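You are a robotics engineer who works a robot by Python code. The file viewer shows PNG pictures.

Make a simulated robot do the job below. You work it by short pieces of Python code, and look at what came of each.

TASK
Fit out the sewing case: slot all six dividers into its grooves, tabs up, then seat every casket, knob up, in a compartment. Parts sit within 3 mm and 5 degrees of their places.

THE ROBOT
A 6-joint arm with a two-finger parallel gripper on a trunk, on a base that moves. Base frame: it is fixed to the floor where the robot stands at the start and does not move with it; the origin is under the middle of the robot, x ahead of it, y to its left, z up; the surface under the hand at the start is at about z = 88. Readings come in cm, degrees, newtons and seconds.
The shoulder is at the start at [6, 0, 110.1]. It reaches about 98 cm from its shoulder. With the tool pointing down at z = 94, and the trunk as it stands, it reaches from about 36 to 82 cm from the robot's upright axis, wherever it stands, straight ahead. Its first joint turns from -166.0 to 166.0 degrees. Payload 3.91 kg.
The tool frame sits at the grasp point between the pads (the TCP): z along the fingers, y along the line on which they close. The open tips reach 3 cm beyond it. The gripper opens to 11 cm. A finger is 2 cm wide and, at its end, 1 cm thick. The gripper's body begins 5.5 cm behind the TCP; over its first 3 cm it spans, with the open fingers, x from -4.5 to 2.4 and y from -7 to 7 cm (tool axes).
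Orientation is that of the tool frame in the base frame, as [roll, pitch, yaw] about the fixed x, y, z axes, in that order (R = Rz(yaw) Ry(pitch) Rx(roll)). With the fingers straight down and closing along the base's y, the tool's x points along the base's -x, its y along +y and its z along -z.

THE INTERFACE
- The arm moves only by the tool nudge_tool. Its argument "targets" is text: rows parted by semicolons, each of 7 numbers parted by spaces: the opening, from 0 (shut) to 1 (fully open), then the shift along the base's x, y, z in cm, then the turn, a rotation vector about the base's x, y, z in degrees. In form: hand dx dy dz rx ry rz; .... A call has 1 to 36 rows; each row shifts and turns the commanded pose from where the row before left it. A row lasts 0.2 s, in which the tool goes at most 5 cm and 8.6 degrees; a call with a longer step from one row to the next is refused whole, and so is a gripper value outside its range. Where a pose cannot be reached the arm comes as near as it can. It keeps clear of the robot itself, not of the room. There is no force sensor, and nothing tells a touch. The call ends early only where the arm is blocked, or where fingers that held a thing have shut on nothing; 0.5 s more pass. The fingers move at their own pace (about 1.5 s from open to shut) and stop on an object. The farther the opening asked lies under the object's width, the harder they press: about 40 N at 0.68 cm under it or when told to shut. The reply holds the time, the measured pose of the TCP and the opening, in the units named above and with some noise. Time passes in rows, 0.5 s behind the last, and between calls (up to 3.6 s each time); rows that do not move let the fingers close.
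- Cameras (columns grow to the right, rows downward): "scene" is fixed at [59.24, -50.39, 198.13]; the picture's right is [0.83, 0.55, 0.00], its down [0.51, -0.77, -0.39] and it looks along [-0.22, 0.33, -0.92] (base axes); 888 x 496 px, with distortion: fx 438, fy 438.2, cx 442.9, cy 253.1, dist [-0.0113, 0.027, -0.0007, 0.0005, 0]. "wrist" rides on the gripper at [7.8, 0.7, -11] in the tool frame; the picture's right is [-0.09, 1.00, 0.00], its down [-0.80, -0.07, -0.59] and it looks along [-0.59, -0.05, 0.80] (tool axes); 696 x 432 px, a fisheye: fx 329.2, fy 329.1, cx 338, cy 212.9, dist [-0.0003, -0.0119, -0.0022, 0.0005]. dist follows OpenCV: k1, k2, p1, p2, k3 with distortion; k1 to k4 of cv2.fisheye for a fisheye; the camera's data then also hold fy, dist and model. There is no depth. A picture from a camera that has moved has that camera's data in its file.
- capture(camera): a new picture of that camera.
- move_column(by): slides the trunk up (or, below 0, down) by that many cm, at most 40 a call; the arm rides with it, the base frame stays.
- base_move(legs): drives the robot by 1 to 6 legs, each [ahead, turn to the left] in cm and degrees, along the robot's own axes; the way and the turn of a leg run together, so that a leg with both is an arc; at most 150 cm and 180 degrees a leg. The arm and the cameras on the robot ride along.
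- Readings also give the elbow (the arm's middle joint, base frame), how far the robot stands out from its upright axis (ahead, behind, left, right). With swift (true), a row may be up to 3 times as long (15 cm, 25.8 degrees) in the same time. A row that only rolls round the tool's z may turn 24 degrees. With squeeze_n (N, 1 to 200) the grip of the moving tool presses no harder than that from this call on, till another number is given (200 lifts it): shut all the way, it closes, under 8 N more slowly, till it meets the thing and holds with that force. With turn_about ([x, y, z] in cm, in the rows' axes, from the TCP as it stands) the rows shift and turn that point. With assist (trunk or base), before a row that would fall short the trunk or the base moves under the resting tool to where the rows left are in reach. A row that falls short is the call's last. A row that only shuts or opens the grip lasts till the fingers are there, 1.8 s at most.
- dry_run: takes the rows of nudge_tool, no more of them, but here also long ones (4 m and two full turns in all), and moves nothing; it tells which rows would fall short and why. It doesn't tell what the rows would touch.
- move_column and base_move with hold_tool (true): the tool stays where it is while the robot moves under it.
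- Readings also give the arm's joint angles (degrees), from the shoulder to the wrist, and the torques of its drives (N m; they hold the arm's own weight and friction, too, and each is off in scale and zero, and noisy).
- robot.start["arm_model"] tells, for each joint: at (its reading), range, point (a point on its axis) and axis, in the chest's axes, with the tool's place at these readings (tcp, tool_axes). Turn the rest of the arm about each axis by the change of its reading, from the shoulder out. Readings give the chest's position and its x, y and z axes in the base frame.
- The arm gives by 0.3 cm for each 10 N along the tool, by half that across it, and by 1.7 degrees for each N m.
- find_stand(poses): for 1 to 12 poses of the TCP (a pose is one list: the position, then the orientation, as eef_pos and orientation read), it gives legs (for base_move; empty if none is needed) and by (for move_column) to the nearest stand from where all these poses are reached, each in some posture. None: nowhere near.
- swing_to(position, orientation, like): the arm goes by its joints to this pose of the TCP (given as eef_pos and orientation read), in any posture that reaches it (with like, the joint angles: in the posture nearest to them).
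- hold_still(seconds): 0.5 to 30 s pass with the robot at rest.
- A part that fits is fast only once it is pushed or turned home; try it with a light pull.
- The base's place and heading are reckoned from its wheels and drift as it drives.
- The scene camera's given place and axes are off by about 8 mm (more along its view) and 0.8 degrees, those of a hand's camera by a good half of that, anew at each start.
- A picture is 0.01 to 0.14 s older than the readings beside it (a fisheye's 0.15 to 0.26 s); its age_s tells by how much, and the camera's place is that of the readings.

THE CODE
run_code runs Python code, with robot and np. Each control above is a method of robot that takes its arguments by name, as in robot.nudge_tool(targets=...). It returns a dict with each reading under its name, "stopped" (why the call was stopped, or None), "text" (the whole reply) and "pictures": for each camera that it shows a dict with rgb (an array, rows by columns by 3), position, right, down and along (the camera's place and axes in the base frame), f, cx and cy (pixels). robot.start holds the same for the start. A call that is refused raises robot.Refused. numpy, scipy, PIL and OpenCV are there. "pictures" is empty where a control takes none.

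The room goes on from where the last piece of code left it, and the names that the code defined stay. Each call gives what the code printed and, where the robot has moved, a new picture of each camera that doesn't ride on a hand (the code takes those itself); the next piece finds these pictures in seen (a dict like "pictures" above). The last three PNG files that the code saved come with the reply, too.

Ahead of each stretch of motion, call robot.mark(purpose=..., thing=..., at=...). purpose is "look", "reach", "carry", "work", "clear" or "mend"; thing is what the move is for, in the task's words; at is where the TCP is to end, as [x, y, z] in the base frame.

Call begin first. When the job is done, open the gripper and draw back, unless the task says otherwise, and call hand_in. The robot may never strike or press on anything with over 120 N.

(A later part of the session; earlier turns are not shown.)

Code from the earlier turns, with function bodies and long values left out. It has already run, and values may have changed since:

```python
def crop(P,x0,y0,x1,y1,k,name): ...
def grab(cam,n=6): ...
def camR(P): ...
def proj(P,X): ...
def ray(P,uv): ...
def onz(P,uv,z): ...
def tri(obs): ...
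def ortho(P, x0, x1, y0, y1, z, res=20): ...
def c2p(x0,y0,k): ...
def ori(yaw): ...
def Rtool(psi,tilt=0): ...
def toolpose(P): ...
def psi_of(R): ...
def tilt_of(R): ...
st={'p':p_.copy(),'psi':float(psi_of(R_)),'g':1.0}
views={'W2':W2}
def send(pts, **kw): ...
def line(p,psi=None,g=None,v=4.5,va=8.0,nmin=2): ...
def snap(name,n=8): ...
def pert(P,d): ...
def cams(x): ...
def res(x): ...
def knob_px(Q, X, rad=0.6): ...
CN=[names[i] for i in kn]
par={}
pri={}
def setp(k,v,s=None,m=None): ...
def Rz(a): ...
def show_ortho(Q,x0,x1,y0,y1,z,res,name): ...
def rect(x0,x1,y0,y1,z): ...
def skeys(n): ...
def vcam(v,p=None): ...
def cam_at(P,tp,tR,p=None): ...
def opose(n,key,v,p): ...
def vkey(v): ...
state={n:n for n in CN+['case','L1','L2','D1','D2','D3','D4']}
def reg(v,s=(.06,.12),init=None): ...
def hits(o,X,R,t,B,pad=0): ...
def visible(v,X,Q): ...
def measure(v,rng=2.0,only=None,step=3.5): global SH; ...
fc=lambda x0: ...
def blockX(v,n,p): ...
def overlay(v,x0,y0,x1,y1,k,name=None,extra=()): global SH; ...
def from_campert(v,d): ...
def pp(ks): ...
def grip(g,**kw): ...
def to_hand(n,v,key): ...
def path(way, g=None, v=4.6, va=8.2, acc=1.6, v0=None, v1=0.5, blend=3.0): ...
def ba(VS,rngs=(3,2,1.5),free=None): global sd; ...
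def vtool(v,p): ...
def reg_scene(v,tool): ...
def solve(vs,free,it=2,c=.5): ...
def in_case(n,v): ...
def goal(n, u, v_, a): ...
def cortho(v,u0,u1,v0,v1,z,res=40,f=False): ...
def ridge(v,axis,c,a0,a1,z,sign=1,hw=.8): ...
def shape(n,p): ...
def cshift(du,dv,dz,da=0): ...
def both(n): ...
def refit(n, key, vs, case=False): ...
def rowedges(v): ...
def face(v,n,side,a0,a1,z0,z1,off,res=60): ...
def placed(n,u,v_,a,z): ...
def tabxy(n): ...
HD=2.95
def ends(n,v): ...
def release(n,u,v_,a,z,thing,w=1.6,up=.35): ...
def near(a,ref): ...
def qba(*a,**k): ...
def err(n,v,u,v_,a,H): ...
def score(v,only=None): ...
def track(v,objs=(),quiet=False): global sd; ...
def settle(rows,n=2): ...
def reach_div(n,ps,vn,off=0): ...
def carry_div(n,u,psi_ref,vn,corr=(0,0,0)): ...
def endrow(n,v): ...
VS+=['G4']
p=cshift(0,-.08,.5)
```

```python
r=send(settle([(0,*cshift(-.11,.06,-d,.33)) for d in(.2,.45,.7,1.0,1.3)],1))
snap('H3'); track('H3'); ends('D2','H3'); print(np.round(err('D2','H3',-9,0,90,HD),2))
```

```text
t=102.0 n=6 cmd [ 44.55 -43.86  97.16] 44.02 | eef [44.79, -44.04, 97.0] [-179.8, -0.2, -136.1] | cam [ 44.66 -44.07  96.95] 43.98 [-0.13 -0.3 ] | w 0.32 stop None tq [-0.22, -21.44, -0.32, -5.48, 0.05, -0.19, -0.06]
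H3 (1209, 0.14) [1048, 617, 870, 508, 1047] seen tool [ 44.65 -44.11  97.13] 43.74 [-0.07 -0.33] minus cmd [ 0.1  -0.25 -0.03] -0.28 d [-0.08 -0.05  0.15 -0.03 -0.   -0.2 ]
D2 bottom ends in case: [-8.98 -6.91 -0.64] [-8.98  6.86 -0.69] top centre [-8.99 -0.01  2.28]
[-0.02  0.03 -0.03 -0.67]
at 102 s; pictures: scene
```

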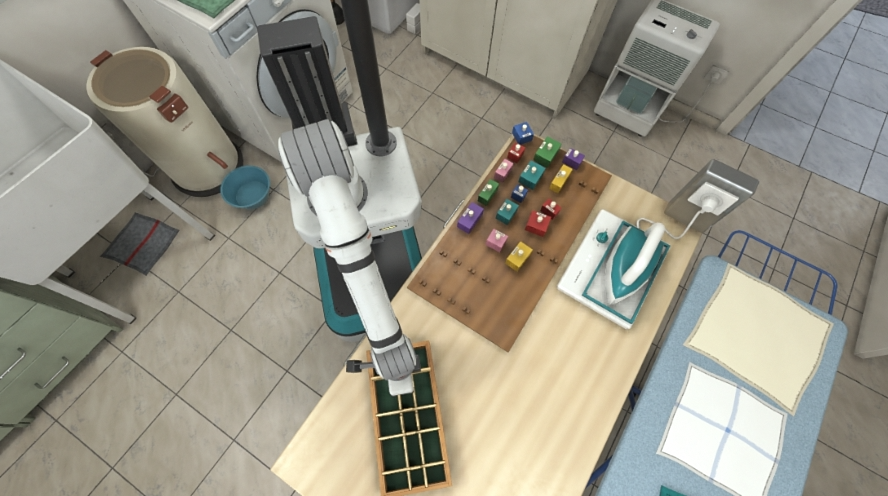

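```python
r=send([(0,*cshift(-.04,.0,-d,0)) for d in(.4,.95,1.5,2.0,2.4,2.58)])
snap('H4'); track('H4'); ends('D2','H4'); overlay('H4',130,0,590,250,2,'a.png');
VS+=['H2','H3']; qba(VS,(2,1.5,1.5)); pp(['cz','case','case_s','gu','gv','mount','tip','L1@c','L2@c','D4@c','D1@c','D3@c']); pp([x for k in CN for x in(k,k+'_s')])
im=np.hstack([views['A4']['rgb'][90:150,410:470],views['A4']['rgb'][85:145,585:645],views['C1']['rgb'][145:205,132:192]]); crop(im,0,0,180,60,8,'b.png')
```

```text
t=103.4 n=6 cmd [ 44.52 -43.83  94.58] 44.02 | eef [44.86, -43.95, 94.99] [-179.7, -0.2, -136.1] | cam [ 44.67 -43.92  94.81] 43.9 [ 0.1  -0.36] | w 0.32 stop None tq [0.85, -15.29, -0.38, -3.12, -0.52, -0.15, 0.0]
H4 (1152, 0.13) [1015, 740, 1015, 740, 1015] seen tool [ 44.65 -44.02  94.83] 43.83 [ 0.24 -0.51] minus cmd [ 0.13 -0.18  0.25] -0.18 d [-0.11 -0.08 -0.07 -0.15 -0.16 -0.07]
D2 bottom ends in case: [-8.99 -6.83 -2.95] [-9.02  6.93 -2.98] top centre [-9.04  0.06 -0.01]
cz [88.6  91.91 93.55  0.61] [0.04 0.04 0.04 0.  ]
case [ 50.68 -50.76 -46.42] [0.02 0.02 0.04]
case_s [14.79  6.53  1.08 92.34 89.37  0.74  0.41] [0.01 0.   0.   0.04 0.04 0.01 0.  ]
gu [-9.01 -1.01  3.99 11.  ] [0.01 0.01 0.01 0.01]
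gv [-1.25  2.24] [0.   0.01]
mount [-0.18  0.37  0.93 -0.09 -0.18 -0.38] [0.01 0.02 0.03 0.03 0.03 0.04]
tip [0.94 3.23] [0.02 0.05]
L1@c [ 0.01 -1.25 -0.02 -0.04  0.06  0.03] [0.01 0.   0.   0.01 0.11 0.02]
L2@c [ 0.02  2.26 -0.04  0.    0.12  0.07] [0.01 0.   0.   0.01 0.12 0.02]
D4@c [11.03  0.03  0.   89.97  0.04  0.03] [0.01 0.01 0.01 0.06 0.09 0.14]
D1@c [ 4.03 -0.03 -0.   90.07  0.02 -0.  ] [0.01 0.01 0.01 0.06 0.11 0.15]
D3@c [-0.94 -0.02 -0.04 89.93 -0.06  0.03] [0.02 0.02 0.04 0.13 0.24 0.17]
purple1 [35.03  0.63 91.11] [0.03 0.03 0.17]
purple1_s [7.42 3.87] [0.02 0.01]
green1 [34.82 10.38 91.29] [0.03 0.03 0.15]
green1_s [6.43 2.89] [0.01 0.01]
pink1 [34.62 19.1  91.24] [0.03 0.04 0.15]
pink1_s [5.42 2.91] [0.01 0.01]
red1 [34.47 26.59 91.27] [0.04 0.04 0.31]
red1_s [3.92 3.41] [0.02 0.02]
blue1 [ 32.51  33.84 -34.02] [0.04 0.05 0.33]
blue1_s [4.9  4.43] [0.03 0.02]
pink2 [44.64 -1.09  3.56] [0.02 0.02 0.22]
pink2_s [4.42 3.92] [0.01 0.01]
teal2 [42.45  8.04 91.54] [0.03 0.03 0.12]
teal2_s [5.42 3.9 ] [0.01 0.01]
blue2 [42.3  15.03  1.32] [0.03 0.03 0.13]
blue2_s [3.41 2.92] [0.01 0.01]
teal3 [42.15 22.5  91.27] [0.03 0.04 0.09]
teal3_s [6.41 4.89] [0.01 0.01]
green2 [41.97 32.21 90.9 ] [0.04 0.04 0.2 ]
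green2_s [7.47 4.92] [0.03 0.02]
yellow1 [51.95 -1.74 86.17] [0.02 0.02 0.16]
yellow1_s [6.43 3.91] [0.02 0.01]
red2 [51.31  9.75 11.49] [0.03 0.03 0.08]
red2_s [5.39 4.9 ] [0.01 0.01]
red3 [52.07 15.77 -7.91] [0.03 0.03 0.09]
red3_s [4.4  2.88] [0.01 0.01]
yellow2 [49.67 26.16 91.46] [0.04 0.04 0.13]
yellow2_s [7.44 2.92] [0.03 0.01]
purple2 [49.51 34.37  1.06] [0.04 0.05 0.63]
purple2_s [4.88 3.58] [0.03 0.04]
at 103 s; pictures: scene, a.png, b.png
```

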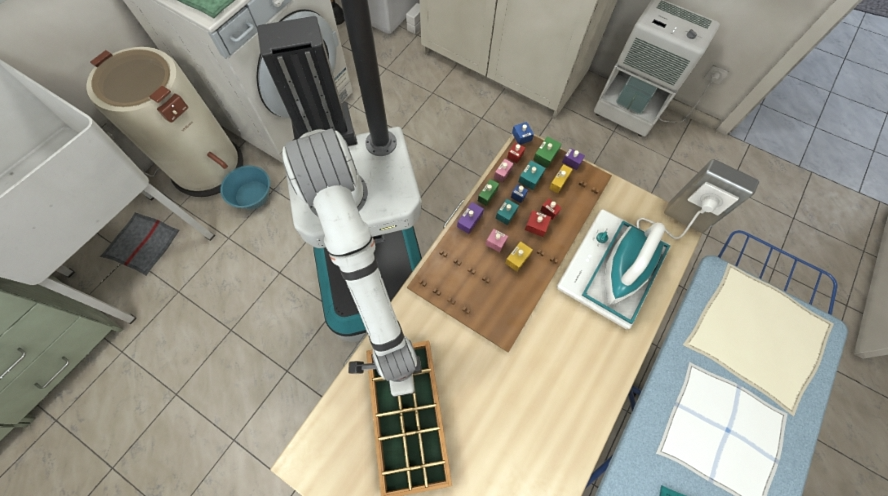

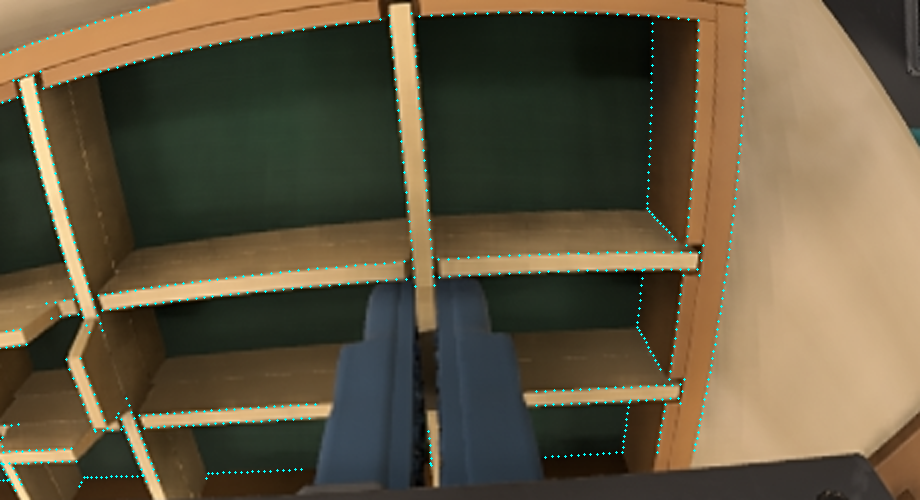

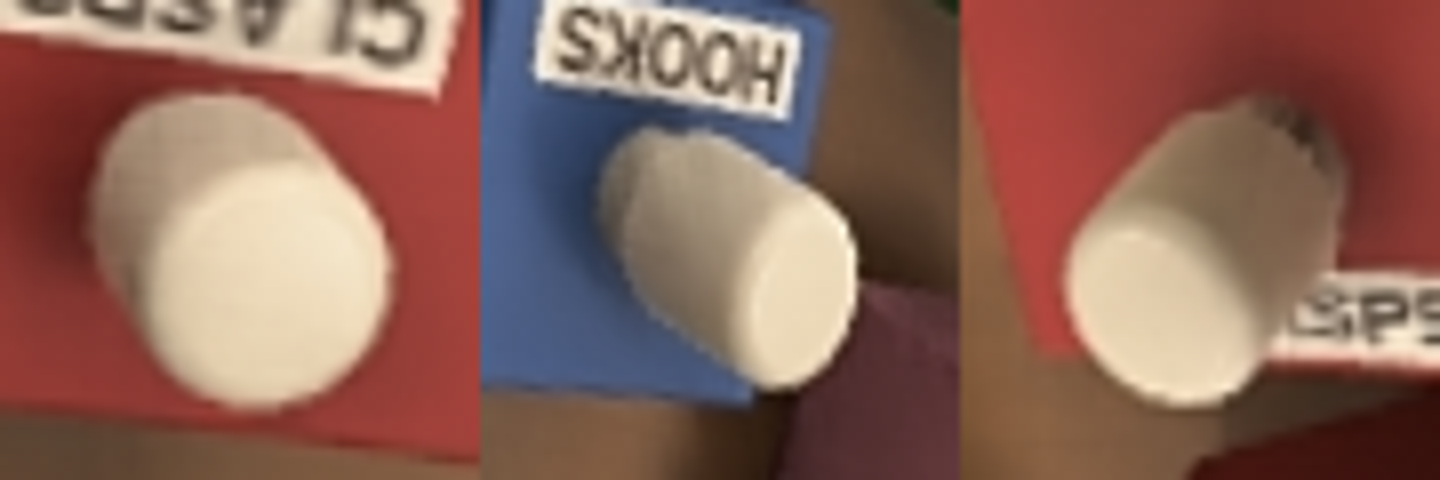

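```python
cell={'purple1':(1,2,0),'green1':(3,1,0),'pink1':(0,1,0),'red1':(4,2,90),'blue1':(2,0,90),'pink2':(2,2,0),'teal2':(0,2,0),'blue2':(4,1,0),'teal3':(3,0,0),'green2':(1,0,0),'yellow1':(3,2,0),'red2':(0,0,0),'red3':(2,1,0),'yellow2':(1,1,0),'purple2':(4,0,90)}
for n,(i,j,a) in cell.items():
    s=[[5.4,7.4,4.4,6.4,3.4][i],[4.9,2.9,3.9][j]]; setp(n+'_s',s[::-1] if a else s,.01)
def target(n):
    i,j,a=cell[n]; U=[-15.0]+[par[k+'@c'][0] for k in('D2','D3','D1','D4')]+[15.0]; V=[-6.74,par['L1@c'][1],par['L2@c'][1],6.74]
    return (U[i]+U[i+1])/2,(V[j]+V[j+1])/2,a
HC=3.55; ZG=par['cz'][1]+.27+par['tip'][1]; print(ZG)
label=lambda n: n[:-1]+' casket'
def pick_psi(n,place_psi):
    d=(par['case'][2]+cell[n][2]-par[n][2]+90)%180-90; return place_psi-d
def reach_c(n,place_psi=-46.42,w=2.4):
    ps=pick_psi(n,place_psi); t=np.array([*par[n][:2],0]); st['place_psi']=place_psi
    robot.mark(purpose='reach',thing=label(n),at=[t[0],t[1],ZG]); x,y=t[0]-.12,t[1]+.08
    rows=path([(st['p'][0],st['p'][1],101,st['psi']),(x,y,100.5,ps),(x,y,ZG+.18,ps)],v0=1.2,v1=.4,blend=2.3)
    rows=[((w/11 if i>=2 else r_[0]),)+tuple(r_[1:]) for i,r_ in enumerate(rows)]
    send(settle(rows,1)); vn='p_'+n
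    both(vn); overlay(vn,130,0,660,250,2,'a.png'); tp,tR=vtool(vn,par)
    st['off']=Rz(ps).T@(t-tp-tR@[0,0,2.4]); print('knob - tool (along, across)',st['off'][:2].round(2),'tips over lid',round(tp[2]-par['tip'][1]-par['cz'][1],2))
release('D2',-9.02,0.03,90,0,'short divider',up=.45)
reach_c('pink2',43.58)
```

```text
95.40838350844919
t=104.1 n=2 cmd [ 44.52 -43.83  95.03] 44.02 | eef [44.71, -43.98, 94.65] [179.9, -0.1, -136.0] | cam [ 44.67 -44.06  94.74] 43.89 [-0.15 -0.  ] | w 1.59 stop None tq [0.06, -21.3, -0.35, -5.06, 0.09, -0.09, -0.04]
t=107.6 n=16 cmd [44.52 -1.01 95.59] 93.56 | eef [44.74, -1.26, 95.37] [179.9, -0.3, -86.4] | cam [44.62 -1.1  95.48] 93.69 [-0.09 -0.31] | w 2.4 stop None tq [0.23, -18.73, -0.38, -4.84, 0.08, -0.04, -0.05]
p_pink2 (424, 0.21) [295, 112, 295, 231, 247] seen tool [44.53 -1.17 95.45] 93.78 [-0.05 -0.36] minus cmd [ 0.01 -0.16 -0.14] 0.22 d [-0.15  0.01  0.03 -0.05 -0.03  0.14]
knob - tool (along, across) [ 0.08 -0.12] tips over lid 0.31
at 108 s; pictures: scene, a.png
```

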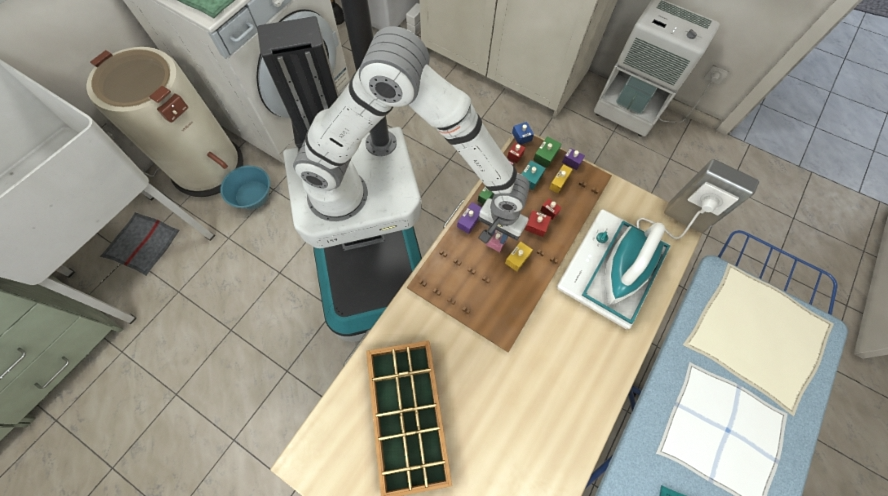

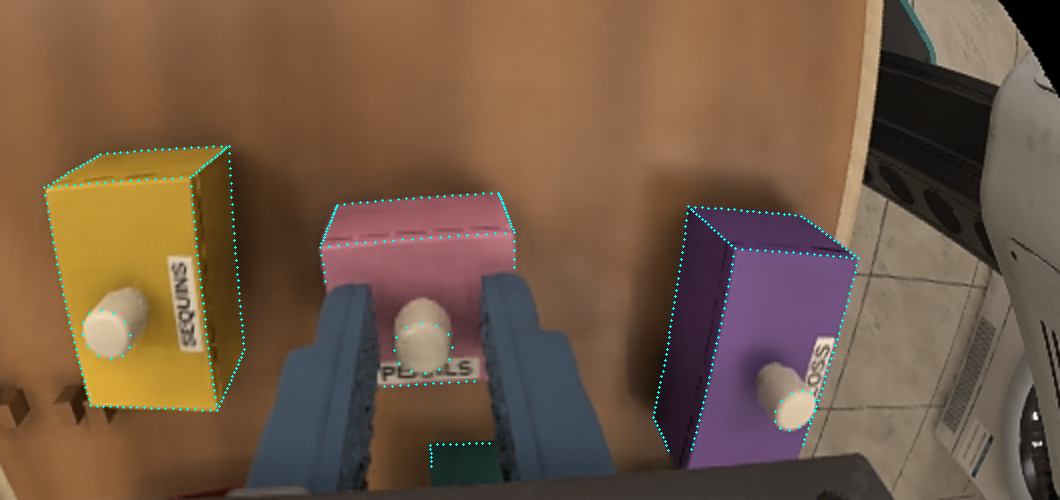

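```python
def cerr(n,v):
    u,v_,a=target(n); R,t=in_case(n,v); e=err(n,v,u,v_,a,HC)
    print(n,'to go du,dv,da, bottom z:',np.round(e,2),'lid',t.round(2),'lean',np.degrees(R[:2,2]).round(1)); return e
def carry_c(n):
    c=st['off'][1] if abs(st['off'][1])>.08 else 0; ps=st['psi']; p=st['p']+Rz(ps)@[0,c,0]
    send(([(st['g'],*p,ps)] if c else [])+[(0,*p,ps)])
    vg='g_'+n; snap(vg); setp(n+'_b',par[n],[.3,.3,3]); state[n]=n+'_b'; track(vg,[n+'_b'])
    to_hand(n,vg,n+'@h'); pri[n+'@h'][1][:]=[.1,.1,.05,1.5,.7,.7]; print(par[n+'@h'].round(2))
    assert 0.8<st['r']['width']<1.5
    gp,gpsi=goal(n,*target(n)); gpsi=(gpsi-st['place_psi']+90)%180-90+st['place_psi']; zh=par['case_s'][3]+HC-par[n+'@h'][2]
    i,j,a=cell[n]; hov=1.6 if i==2 or j==1 else .6
    robot.mark(purpose='carry',thing=label(n),at=[gp[0],gp[1],zh-3])
    x,y=gp[0]-.07,gp[1]+.15; zc=max(103.2,zh+hov+3.2)
    send(settle(path([(p[0],p[1],103.2,ps),(x,y,zc,gpsi),(x,y,zh+.18+hov,gpsi)],v0=.9,v1=.3,blend=2.0)))
    vn='h_'+n; snap(vn); track(vn,[n+'@h']); pp([n+'@h']); overlay(vn,130,0,590,250,3,'a.png'); st['e']=cerr(n,vn)
carry_c('pink2')
```

```text
t=108.2 n=2 cmd [44.64 -1.   95.59] 93.56 | eef [44.8, -1.1, 95.36] [179.9, -0.3, -86.4] | cam [44.72 -1.15 95.45] 93.49 [-0.02 -0.24] | w 1.12 stop None tq [-0.13, -18.1, -0.32, -4.57, -0.02, -0.09, 0.02]
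g_pink2 (417, 0.19) [307, 150, 304, 193, 304] seen tool [44.75 -1.19 95.37] 93.72 [-0.06 -0.35] minus cmd [ 0.12 -0.19 -0.22] 0.16 d [-0.01 -0.07 -0.03 -0.08  0.01  0.18]
[  0.11   0.01  -3.47 -90.35  -0.09  -0.35]
t=111.9 n=18 cmd [ 54.86 -48.71 101.13] 43.93 | eef [55.04, -48.89, 100.91] [179.8, -0.4, -136.0] | cam [ 54.95 -48.75 100.89] 44.08 [-0.4  -0.11] | w 1.12 stop None tq [-0.27, -25.87, -0.35, -6.9, -0.02, 0.08, -0.02]
h_pink2 (1252, 0.14) [1055, 677, 1056, 677, 1056] seen tool [ 54.92 -48.89 100.87] 44.03 [-0.45 -0.13] minus cmd [ 0.05 -0.18 -0.26] 0.1 d [-0.08 -0.07 -0.03 -0.01  0.04 -0.01]
pink2@h [  0.08   0.01  -3.39 -90.16  -0.2   -0.54] [0.01 0.01 0.02 0.26 0.38 0.17]
pink2 to go du,dv,da, bottom z: [ 0.01  0.08 -0.29  1.59] lid [1.54 4.41 5.14] lean [ 0.  -0.1]
at 112 s; pictures: scene, a.png
```

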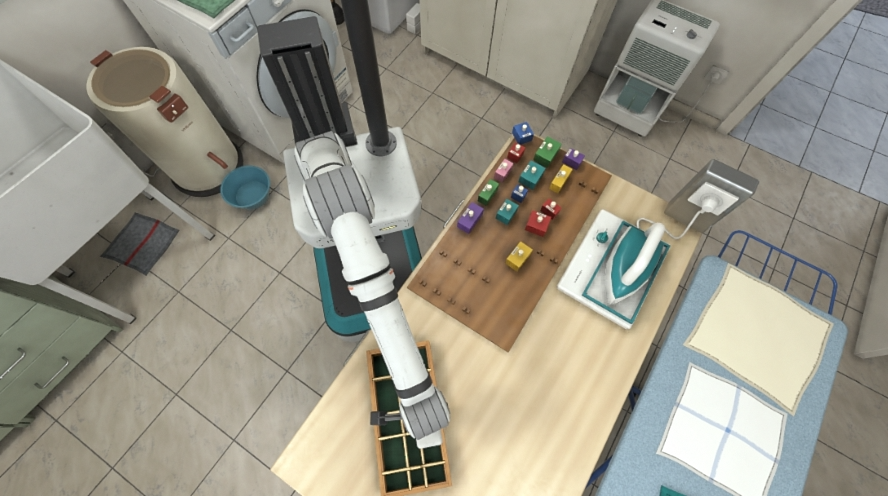

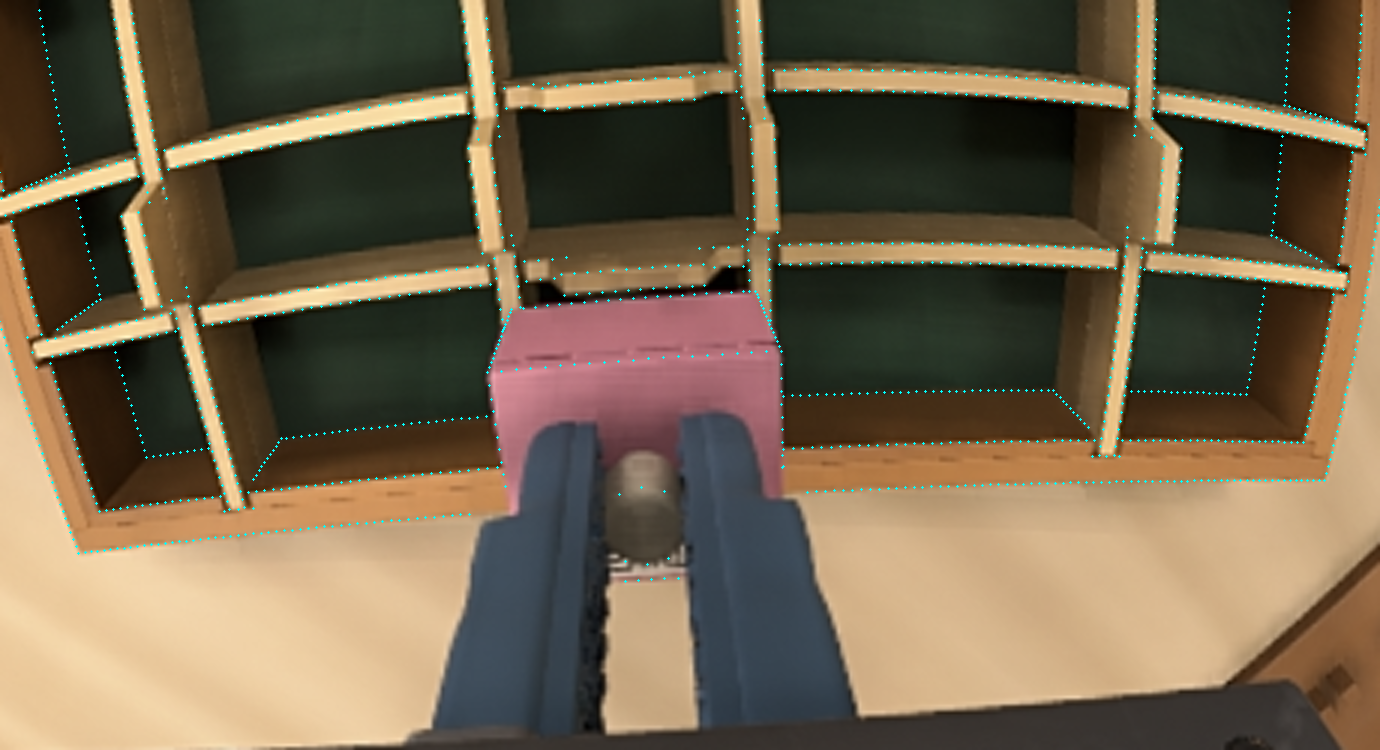

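```python
def enter(n,depth=.6):
    du,dv,da,z=st['e']; D=z+depth; k=max(3,int(np.ceil((D-.15)/.42)))
    ds=[.15]+list(.15+(D-.15)*np.arange(1,k+1)/k)
    send(settle([(0,*cshift(du-.03,dv,-d,da)) for d in ds],1))
    vn='e_'+n; snap(vn); setp(n+'@h2',par[n+'@h'],[.1,.05,.1,1.5,1,3]); state[n]=n+'@h2'; track(vn,[n+'@h2']); print('slip',(par[n+'@h2']-par[n+'@h']).round(2))
    st['e']=cerr(n,vn); overlay(vn,130,0,590,250,2,'a.png')
enter('pink2')
```

```text
t=113.6 n=7 cmd [ 54.91 -48.63  98.94] 43.64 | eef [54.98, -48.9, 98.65] [179.9, -0.3, -136.4] | cam [ 54.98 -48.81  98.74] 43.64 [-0.41 -0.07] | w 1.12 stop None tq [-0.12, -26.08, -0.39, -6.42, -0.05, -0.05, 0.0]
e_pink2 (1316, 0.14) [1108, 507, 1109, 610, 1110] seen tool [ 54.94 -48.89  98.61] 43.56 [-0.49 -0.06] minus cmd [ 0.03 -0.26 -0.33] -0.08 d [-0.04 -0.04 -0.08  0.04  0.14 -0.06]
slip [-0.01 -0.   -0.05  0.1   0.02  2.47]
pink2 to go du,dv,da, bottom z: [ 0.    0.23  0.07 -0.71] lid [1.55 4.41 2.84] lean [0.1 2.3]
at 114 s; pictures: scene, a.png
```

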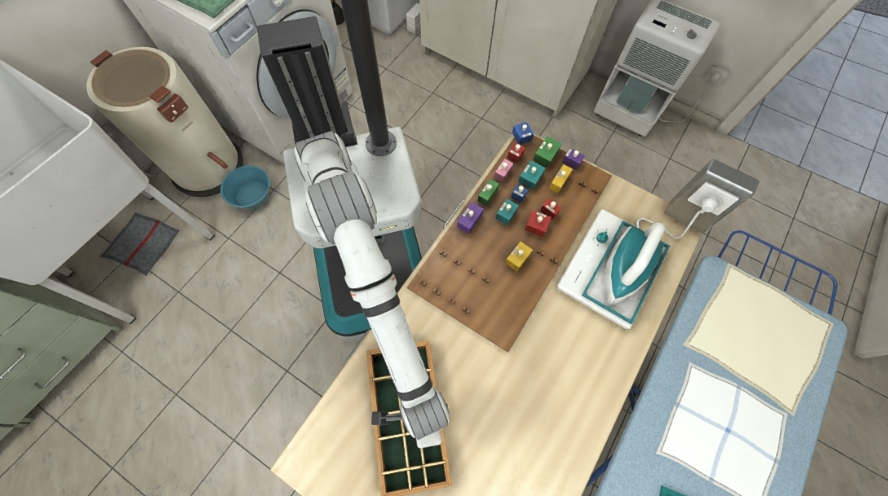

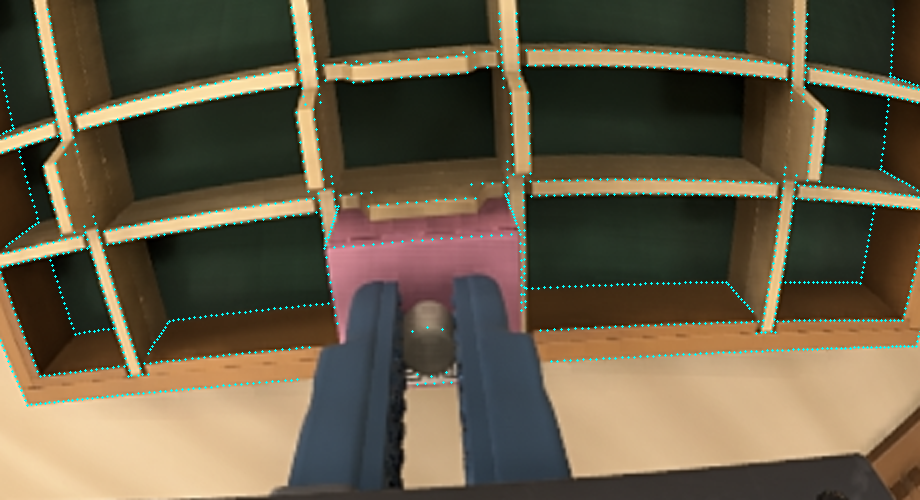

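```python
def enter(n,depth=.6):
    du,dv,da,z=st['e']; D=z+depth; k=max(3,int(np.ceil((D-.15)/.42)))
    ds=[.15]+list(.15+(D-.15)*np.arange(1,k+1)/k); st['tq0']=np.array(st['r']['joint torques'])
    send(settle([(0,*cshift(du-.03,dv,-d,da)) for d in ds],1))
    vn='e_'+n; snap(vn); setp(n+'@h2',par[n+'@h'],[.1,.05,.1,1.5,.4,.4]); state[n]=n+'@h2'; track(vn,[n+'@h2']); st['slip']=par[n+'@h2']-par[n+'@h']
    st['dtq']=np.array(st['r']['joint torques'])-st['tq0']; print('slip',st['slip'].round(2),'dtq',st['dtq'].round(2),'fit',round(score(vn,[n])))
    st['e']=cerr(n,vn); overlay(vn,130,0,590,250,2,'b.png')
def seat(n):
    u,v_,a=target(n); R,t=in_case(n,'e_'+n); du=np.clip(u-t[0],-.1,.1)-.03; dv=np.clip(v_-t[1],-.1,.1); D=t[2]-.57+.2
    send([(0,*cshift(du,dv,-d)) for d in D*np.array([.17,.4,.63,.83,.95,1])])
    vn='s_'+n; snap(vn); track(vn); R,t=in_case(n,vn); st['lid']=t; st['dtq']=np.array(st['r']['joint torques'])-st['tq0']; print('lid at',t.round(2),'dtq',st['dtq'].round(2)); overlay(vn,130,0,590,250,2,'c.png')
st['tq0']=np.array(st['r']['joint torques']); state['pink2']='pink2@h'
seat('pink2')
```

```text
t=115.3 n=6 cmd [ 54.95 -48.55  96.47] 43.64 | eef [55.07, -48.77, 96.35] [-179.9, -0.1, -136.3] | cam [ 55.02 -48.72  96.36] 43.87 [-0.05 -0.27] | w 1.12 stop None tq [-1.83, -22.76, -0.26, -4.6, 0.6, 0.11, 0.02]
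s_pink2 (1428, 0.16) [1179, 540, 1128, 458, 1179] seen tool [ 55.03 -48.85  96.4 ] 43.63 [-0.34 -0.3 ] minus cmd [ 0.08 -0.3  -0.07] -0.02 d [-0.02 -0.1   0.05 -0.09  0.31 -0.16]
lid at [1.6  4.52 0.67] dtq [-1.71  3.32  0.13  1.82  0.65  0.16  0.02]
at 115 s; pictures: scene, c.png
```

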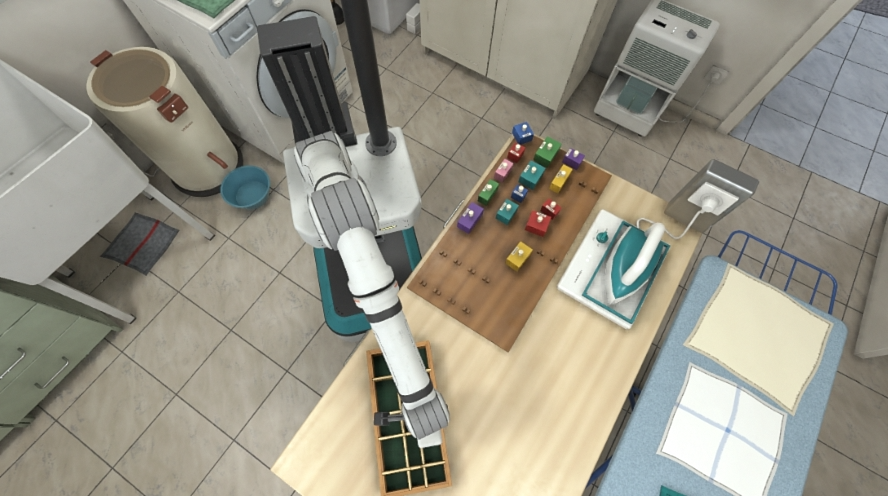

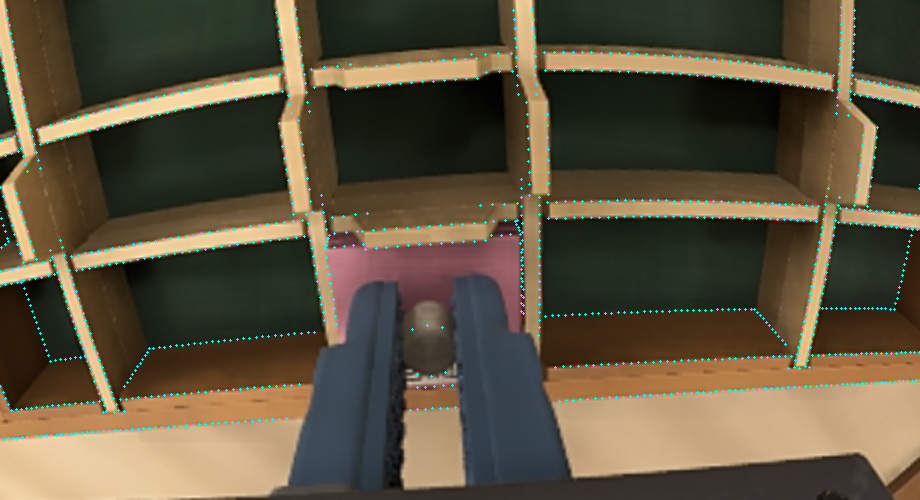

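```python
def let_go(n,w=2.4):
    R,t=in_case(n,'s_'+n); release(n,t[0],t[1],np.degrees(np.arctan2(R[1,0],R[0,0])),.6,label(n),w=w,up=.2)
let_go('pink2'); reach_c('red3',43.58)
```

```text
t=116.0 n=2 cmd [ 54.95 -48.55  96.67] 43.64 | eef [55.15, -48.62, 96.34] [-179.9, -0.2, -136.3] | cam [ 55.09 -48.62  96.37] 43.81 [-0.17 -0.18] | w 2.4 stop None tq [0.35, -25.36, -0.44, -6.25, 0.09, -0.01, -0.05]
t=120.1 n=20 cmd [51.95 15.85 95.59] 82.08 | eef [52.15, 15.66, 95.42] [-180.0, -0.2, -98.3] | cam [52.01 15.75 95.48] 81.83 [-0.09 -0.34] | w 2.4 stop None tq [0.06, -24.15, -0.33, -5.29, 0.09, 0.05, -0.05]
p_red3 (593, 0.19) [404, 404, 396, 190, 381] seen tool [52.09 15.7  95.44] 81.95 [-0.04 -0.4 ] minus cmd [ 0.14 -0.15 -0.15] -0.14 d [ 0.01 -0.01 -0.01 -0.13 -0.02  0.18]
knob - tool (along, across) [0.09 0.03] tips over lid 0.3
at 120 s; pictures: scene, a.png
```

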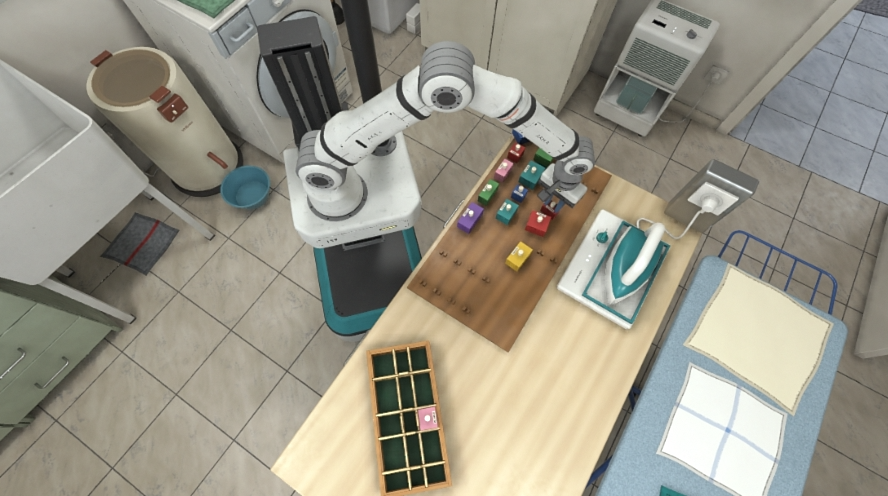

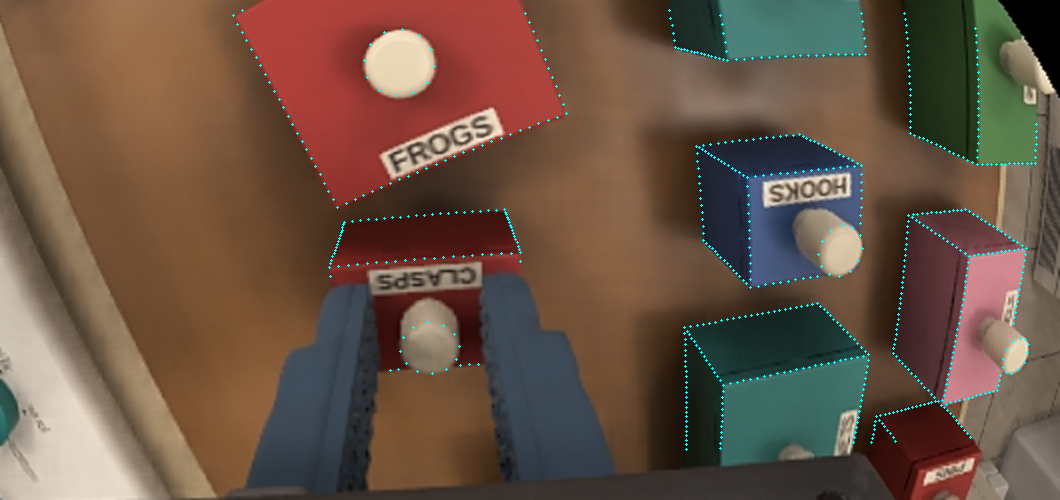

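```python
carry_c('red3')
```

```text
t=120.9 n=1 cmd [51.95 15.85 95.59] 82.08 | eef [52.14, 15.66, 95.41] [-179.9, -0.2, -97.9] | cam [52.09 15.76 95.41] 82.06 [-0.13 -0.17] | w 1.14 stop None tq [0.91, -22.56, -0.32, -5.12, -0.19, 0.1, -0.04]
g_red3 (603, 0.21) [399, 398, 397, 195, 366] seen tool [52.06 15.72 95.37] 82.21 [-0.03 -0.24] minus cmd [ 0.11 -0.14 -0.22] 0.13 d [-0.05  0.01 -0.05 -0.05  0.    0.13]
[  0.07   0.01  -3.46 -90.42   0.    -0.24]
t=125.5 n=22 cmd [ 52.   -51.43 101.13] 44.0 | eef [52.27, -51.68, 100.6] [-179.8, -0.2, -136.1] | cam [ 52.39 -51.63 100.67] 43.92 [-0.08 -0.21] | w 1.14 stop None tq [-0.45, -25.22, -0.29, -6.58, -0.01, 0.07, 0.02]
h_red3 (1428, 0.16) [1204, 800, 1206, 642, 1204] seen tool [ 52.22 -51.74 100.73] 43.83 [ 0.02 -0.24] minus cmd [ 0.22 -0.3  -0.4 ] -0.17 d [-0.11 -0.08  0.09  0.01 -0.06 -0.08]
red3@h [  0.07   0.01  -3.42 -90.15   0.17   0.15] [0.02 0.01 0.03 0.29 0.33 0.2 ]
red3 to go du,dv,da, bottom z: [-0.22  0.03 -0.09  1.42] lid [1.76 0.5  4.97] lean [-0.   0.3]
at 125 s; pictures: scene, a.png
```

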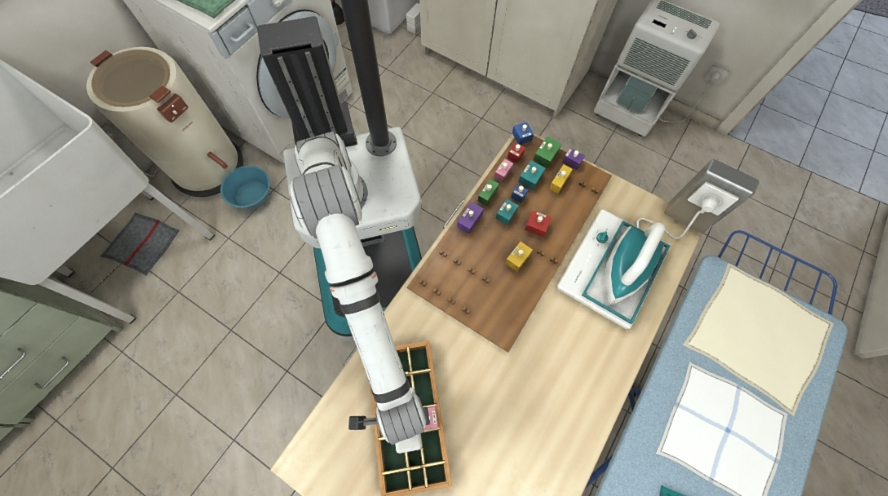

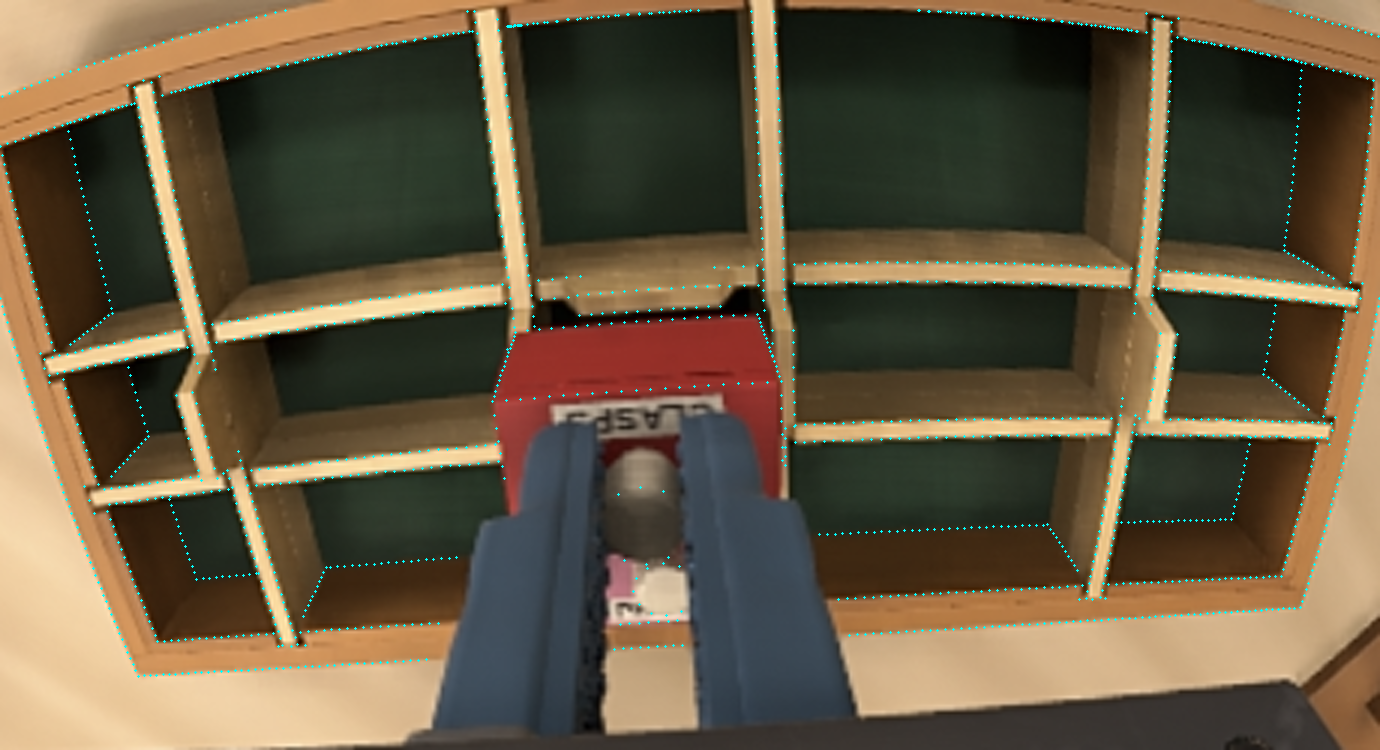

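```python
def enter(n,depth=.6):
    du,dv,da,z=st['e']; D=z+depth; i,j,a=cell[n]; gap=z-(1.3 if i==2 or j==1 else 0)
    d0=float(np.clip(gap-.25,0,.2)); d1=d0+.2; k=max(2,int(np.ceil((D-d1)/.42)))
    ds=[d0,d1]+list(d1+(D-d1)*np.arange(1,k+1)/k); st['tq0']=np.array(views['h_'+n]['reading']['joint torques'])
    send(settle([(0,*cshift(du-.03,dv,-d,da)) for d in ds],1))
    vn='e_'+n; snap(vn); setp(n+'@h2',par[n+'@h'],[.1,.05,.1,1.5,.4,.4]); state[n]=n+'@h2'; track(vn,[n+'@h2']); st['slip']=par[n+'@h2']-par[n+'@h']
    st['dtq']=np.array(st['r']['joint torques'])-st['tq0']; print('slip',st['slip'].round(2),'dtq',st['dtq'].round(2),'fit',round(score(vn,[n])))
    st['e']=cerr(n,vn); overlay(vn,130,0,590,250,2,'b.png')
enter('red3',-.4)
```

```text
t=126.7 n=5 cmd [ 51.85 -51.23 100.11] 43.91 | eef [52.09, -51.46, 99.77] [-179.8, -0.2, -136.1] | cam [ 51.95 -51.34  99.82] 43.92 [-0.15 -0.19] | w 1.14 stop None tq [0.2, -24.76, -0.28, -6.55, 0.06, -0.08, -0.04]
e_red3 (1450, 0.17) [1194, 1185, 1196, 1192, 1195] seen tool [ 51.96 -51.44  99.82] 43.81 [ 0.01 -0.27] minus cmd [ 0.11 -0.21 -0.28] -0.1 d [-0.07 -0.04  0.03 -0.03 -0.09 -0.1 ]
slip [ 0.   -0.    0.01 -0.07 -0.1   0.04] dtq [ 0.65  0.46  0.01  0.03  0.07 -0.15 -0.06] fit 41
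red3 to go du,dv,da, bottom z: [ 0.16  0.01 -0.    0.53] lid [1.37 0.52 4.08] lean [-0.1  0.4]
at 127 s; pictures: scene, b.png
```

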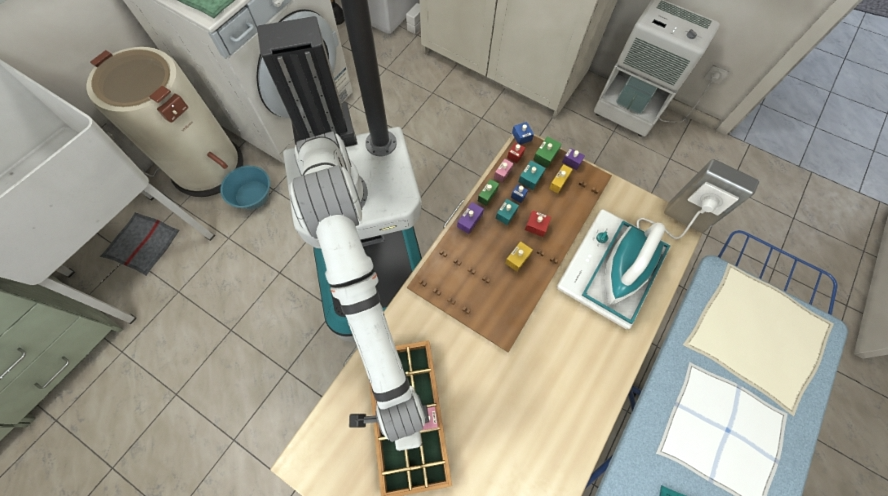

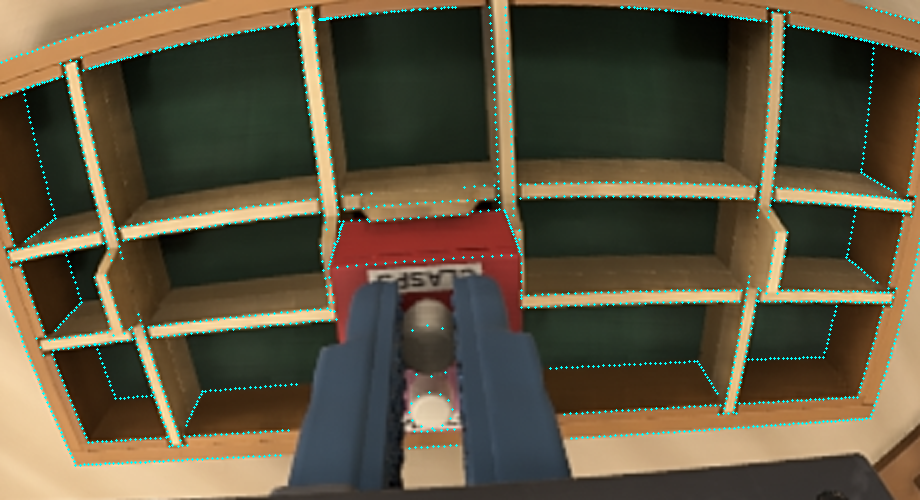

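```python
def seat(n):
    u,v_,a=target(n); R,t=in_case(n,'e_'+n); du=np.clip(.8*(u-t[0]),-.12,.12)-.02; dv=np.clip(.7*(v_-t[1]),-.1,.1); D=t[2]-.6+.2
    k=int(np.ceil((D-.75)/.65)); ds=[.35]+list(.35+(D-.75)*np.arange(1,k+1)/k)+[D-.12,D]
    send([(0,*cshift(du,dv,-d)) for d in ds])
    vn='s_'+n; snap(vn); track(vn); R,t=in_case(n,vn); st['lid']=t; st['dtq']=np.array(st['r']['joint torques'])-st['tq0']; print('lid at',t.round(2),'dtq',st['dtq'].round(2)); overlay(vn,130,0,590,250,2,'c.png')
seat('red3')
for v in('B4','B5','B6','B7','C3','C4','C5','E3','F3','G4','H3','e_pink2','e_red3'):
    views[v]['state']['case']='case'; tp,tR=track(v,quiet=True); print(v,(Rz(par['case'][2]).T@(tp-views[v]['cmd'][0])).round(2),(Rz(par['case'][2]).T@(tp+tR@[0,0,7]-views[v]['cmd'][0])).round(2),round(near(psi_of(tR),views[v]['cmd'][1])-views[v]['cmd'][1],2))
```

```text
t=128.5 n=8 cmd [ 51.91 -51.31  96.43] 43.91 | eef [52.16, -51.52, 96.34] [-179.9, -0.1, -136.1] | cam [ 52.14 -51.51  96.3 ] 43.88 [-0.08 -0.  ] | w 1.14 stop None tq [1.22, -22.71, -0.42, -4.54, -0.31, -0.16, -0.05]
s_red3 (1480, 0.16) [1203, 798, 1203, 802, 1199] seen tool [ 52.04 -51.57  96.38] 43.81 [-0.05 -0.22] minus cmd [ 0.13 -0.26 -0.04] -0.1 d [-0.11 -0.05  0.06 -0.15  0.01 -0.08]
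lid at [1.52 0.49 0.64] dtq [ 1.67  2.51 -0.13  2.04 -0.3  -0.23 -0.07]
B4 [ 0.16 -0.02 -0.21] [ 0.15 -0.   -7.21] 0.32
B5 [ 0.14  0.   -0.04] [ 0.1   0.02 -7.04] 0.09
B6 [ 0.11 -0.01 -0.35] [ 0.1   0.   -7.35] 0.09
B7 [ 0.09 -0.03 -0.16] [ 0.09 -0.01 -7.16] 0.12
C3 [ 0.06 -0.01 -0.17] [ 0.05 -0.01 -7.17] 0.21
C4 [ 0.08 -0.07  0.1 ] [ 0.14 -0.07 -6.9 ] 0.14
C5 [ 0.15 -0.02 -0.05] [ 0.14 -0.02 -7.05] 0.14
E3 [ 0.17 -0.05 -0.13] [ 0.13 -0.02 -7.13] -0.18
F3 [ 0.16  0.04 -0.25] [ 0.14  0.06 -7.25] -0.26
G4 [ 0.21 -0.06  0.04] [ 0.21 -0.1  -6.96] -0.22
H3 [ 0.25 -0.07 -0.05] [ 0.27 -0.11 -7.05] -0.25
e_pink2 [ 0.2  -0.16 -0.33] [ 0.17 -0.21 -7.33] -0.08
e_red3 [ 0.23 -0.07 -0.28] [ 0.25 -0.09 -7.28] -0.1
at 129 s; pictures: scene, c.png
```

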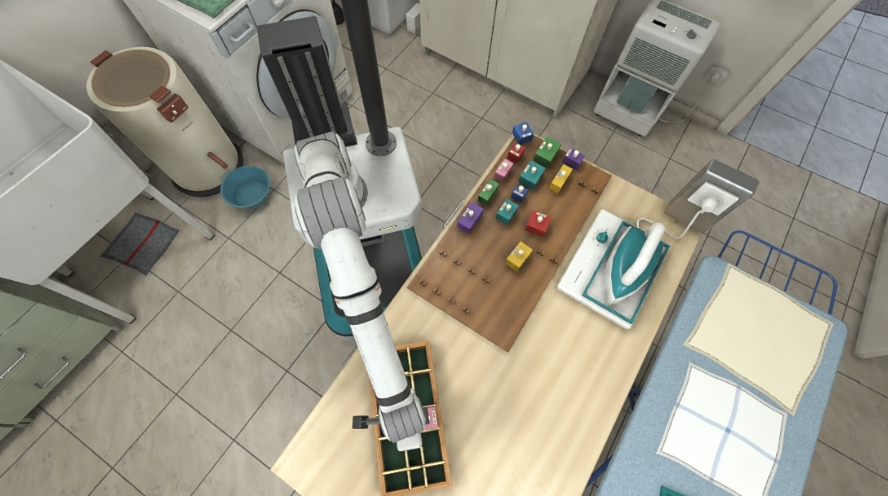

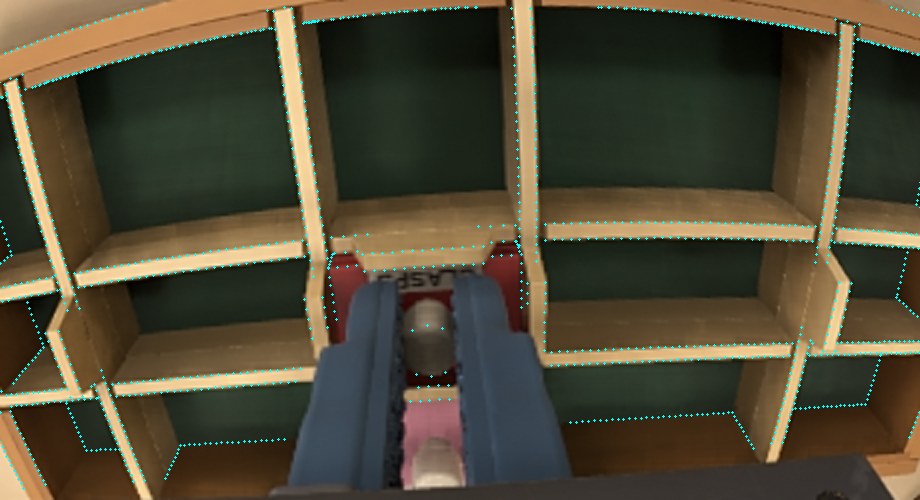

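```python
offs=[np.array([.12,-.01,.13])]*3
def offset(v):
    tp,tR=vtool(v,par); o=Rz(par['case'][2]).T@(tp+tR@[0,0,7]-views[v]['cmd'][0]); return np.array([o[0],o[1],near(psi_of(tR),views[v]['cmd'][1])-views[v]['cmd'][1]])
DV={'L1':(0,-1.25,0),'L2':(0,2.25,0),'D2':(-9,0,90),'D3':(-1,0,90),'D1':(4,0,90),'D4':(11,0,90)}
for k,(u,v_,a) in DV.items(): pri[k+'@c']=(np.array([u,v_,-.01,a,0,0]),np.array([.06,.06,.02,.3,.2,.1]))
def carry_c(n):
    c=st['off'][1] if abs(st['off'][1])>.1 else 0; ps=st['psi']; p=st['p']+Rz(ps)@[0,.8*c,0]
    send(([(st['g'],*p,ps)] if c else [])+[(0,*p,ps)])
    vg='g_'+n; snap(vg); setp(n+'_b',par[n],[.3,.3,3]); state[n]=n+'_b'; track(vg,[n+'_b'])
    to_hand(n,vg,n+'@h'); pri[n+'@h'][1][:]=[.1,.1,.05,1.5,.5,.5]; print(par[n+'@h'].round(2))
    assert 0.8<st['r']['width']<1.5
    gp,gpsi=goal(n,*target(n)); gpsi=(gpsi-st['place_psi']+90)%180-90+st['place_psi']; q=par[n+'@h']; c_=par['case']; u,v_,a=target(n)
    m=np.mean(offs[-8:],0); gp=np.array([c_[0],c_[1],0])+Rz(c_[2])@[u-m[0],v_-m[1],0]-Rz(gpsi)@[q[0],q[1],0]; gpsi-=m[2]
    zh=par['case_s'][3]+HC-q[2]; i,j,a=cell[n]; hov=1.75 if i==2 or j==1 else .65
    robot.mark(purpose='carry',thing=label(n),at=[gp[0],gp[1],zh-3])
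    x,y=gp[:2]; zc=max(103.2,zh+hov+3.2)
    send(settle(path([(p[0],p[1],103.2,ps),(x,y,zc,gpsi),(x,y,zh+.2+hov,gpsi)],v0=.9,v1=.3,blend=2.0)))
    vn='h_'+n; snap(vn); track(vn,[n+'@h']); qba([vn],(2.5,1.5),['v_'+vn,n+'@h']+[k+'@c' for k in DV]); pp([n+'@h'])
    print({k:par[k+'@c'][[1 if k[0]=='L' else 0,3]].round(2).tolist() for k in DV})
    overlay(vn,130,0,590,250,3,'a.png'); e=np.array(cerr(n,vn)); o=offset(vn); print('offset',o.round(2),'mean',m.round(2))
    e[:3]+=.6*(o-m); e[0]+=.02; st['e']=e; print('will shift',e.round(2))
let_go('red3',1.9); reach_c('blue2')
```

```text
t=129.4 n=2 cmd [ 51.91 -51.31  96.63] 43.91 | eef [52.04, -51.55, 96.43] [-179.9, -0.3, -136.1] | cam [ 51.89 -51.47  96.42] 43.9 [-0.28 -0.13] | w 1.92 stop None tq [-0.14, -24.69, -0.37, -5.73, -0.05, 0.07, 0.01]
t=133.9 n=21 cmd [42.18 15.11 95.59] 1.31 | eef [42.35, 14.85, 95.44] [-179.9, -0.1, -178.6] | cam [42.28 14.85 95.48] 1.49 [-0.15  0.  ] | w 2.4 stop None tq [-0.73, -19.75, -0.26, -5.39, 0.06, -0.11, 0.04]
p_blue2 (993, 0.22) [699, 246, 698, 698, 429] seen tool [42.23 14.94 95.38] 1.54 [-0.09 -0.15] minus cmd [ 0.05 -0.17 -0.21] 0.23 d [-0.09  0.08 -0.08 -0.1  -0.04  0.09]
knob - tool (along, across) [0.08 0.09] tips over lid 0.24
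at 134 s; pictures: scene, a.png
```

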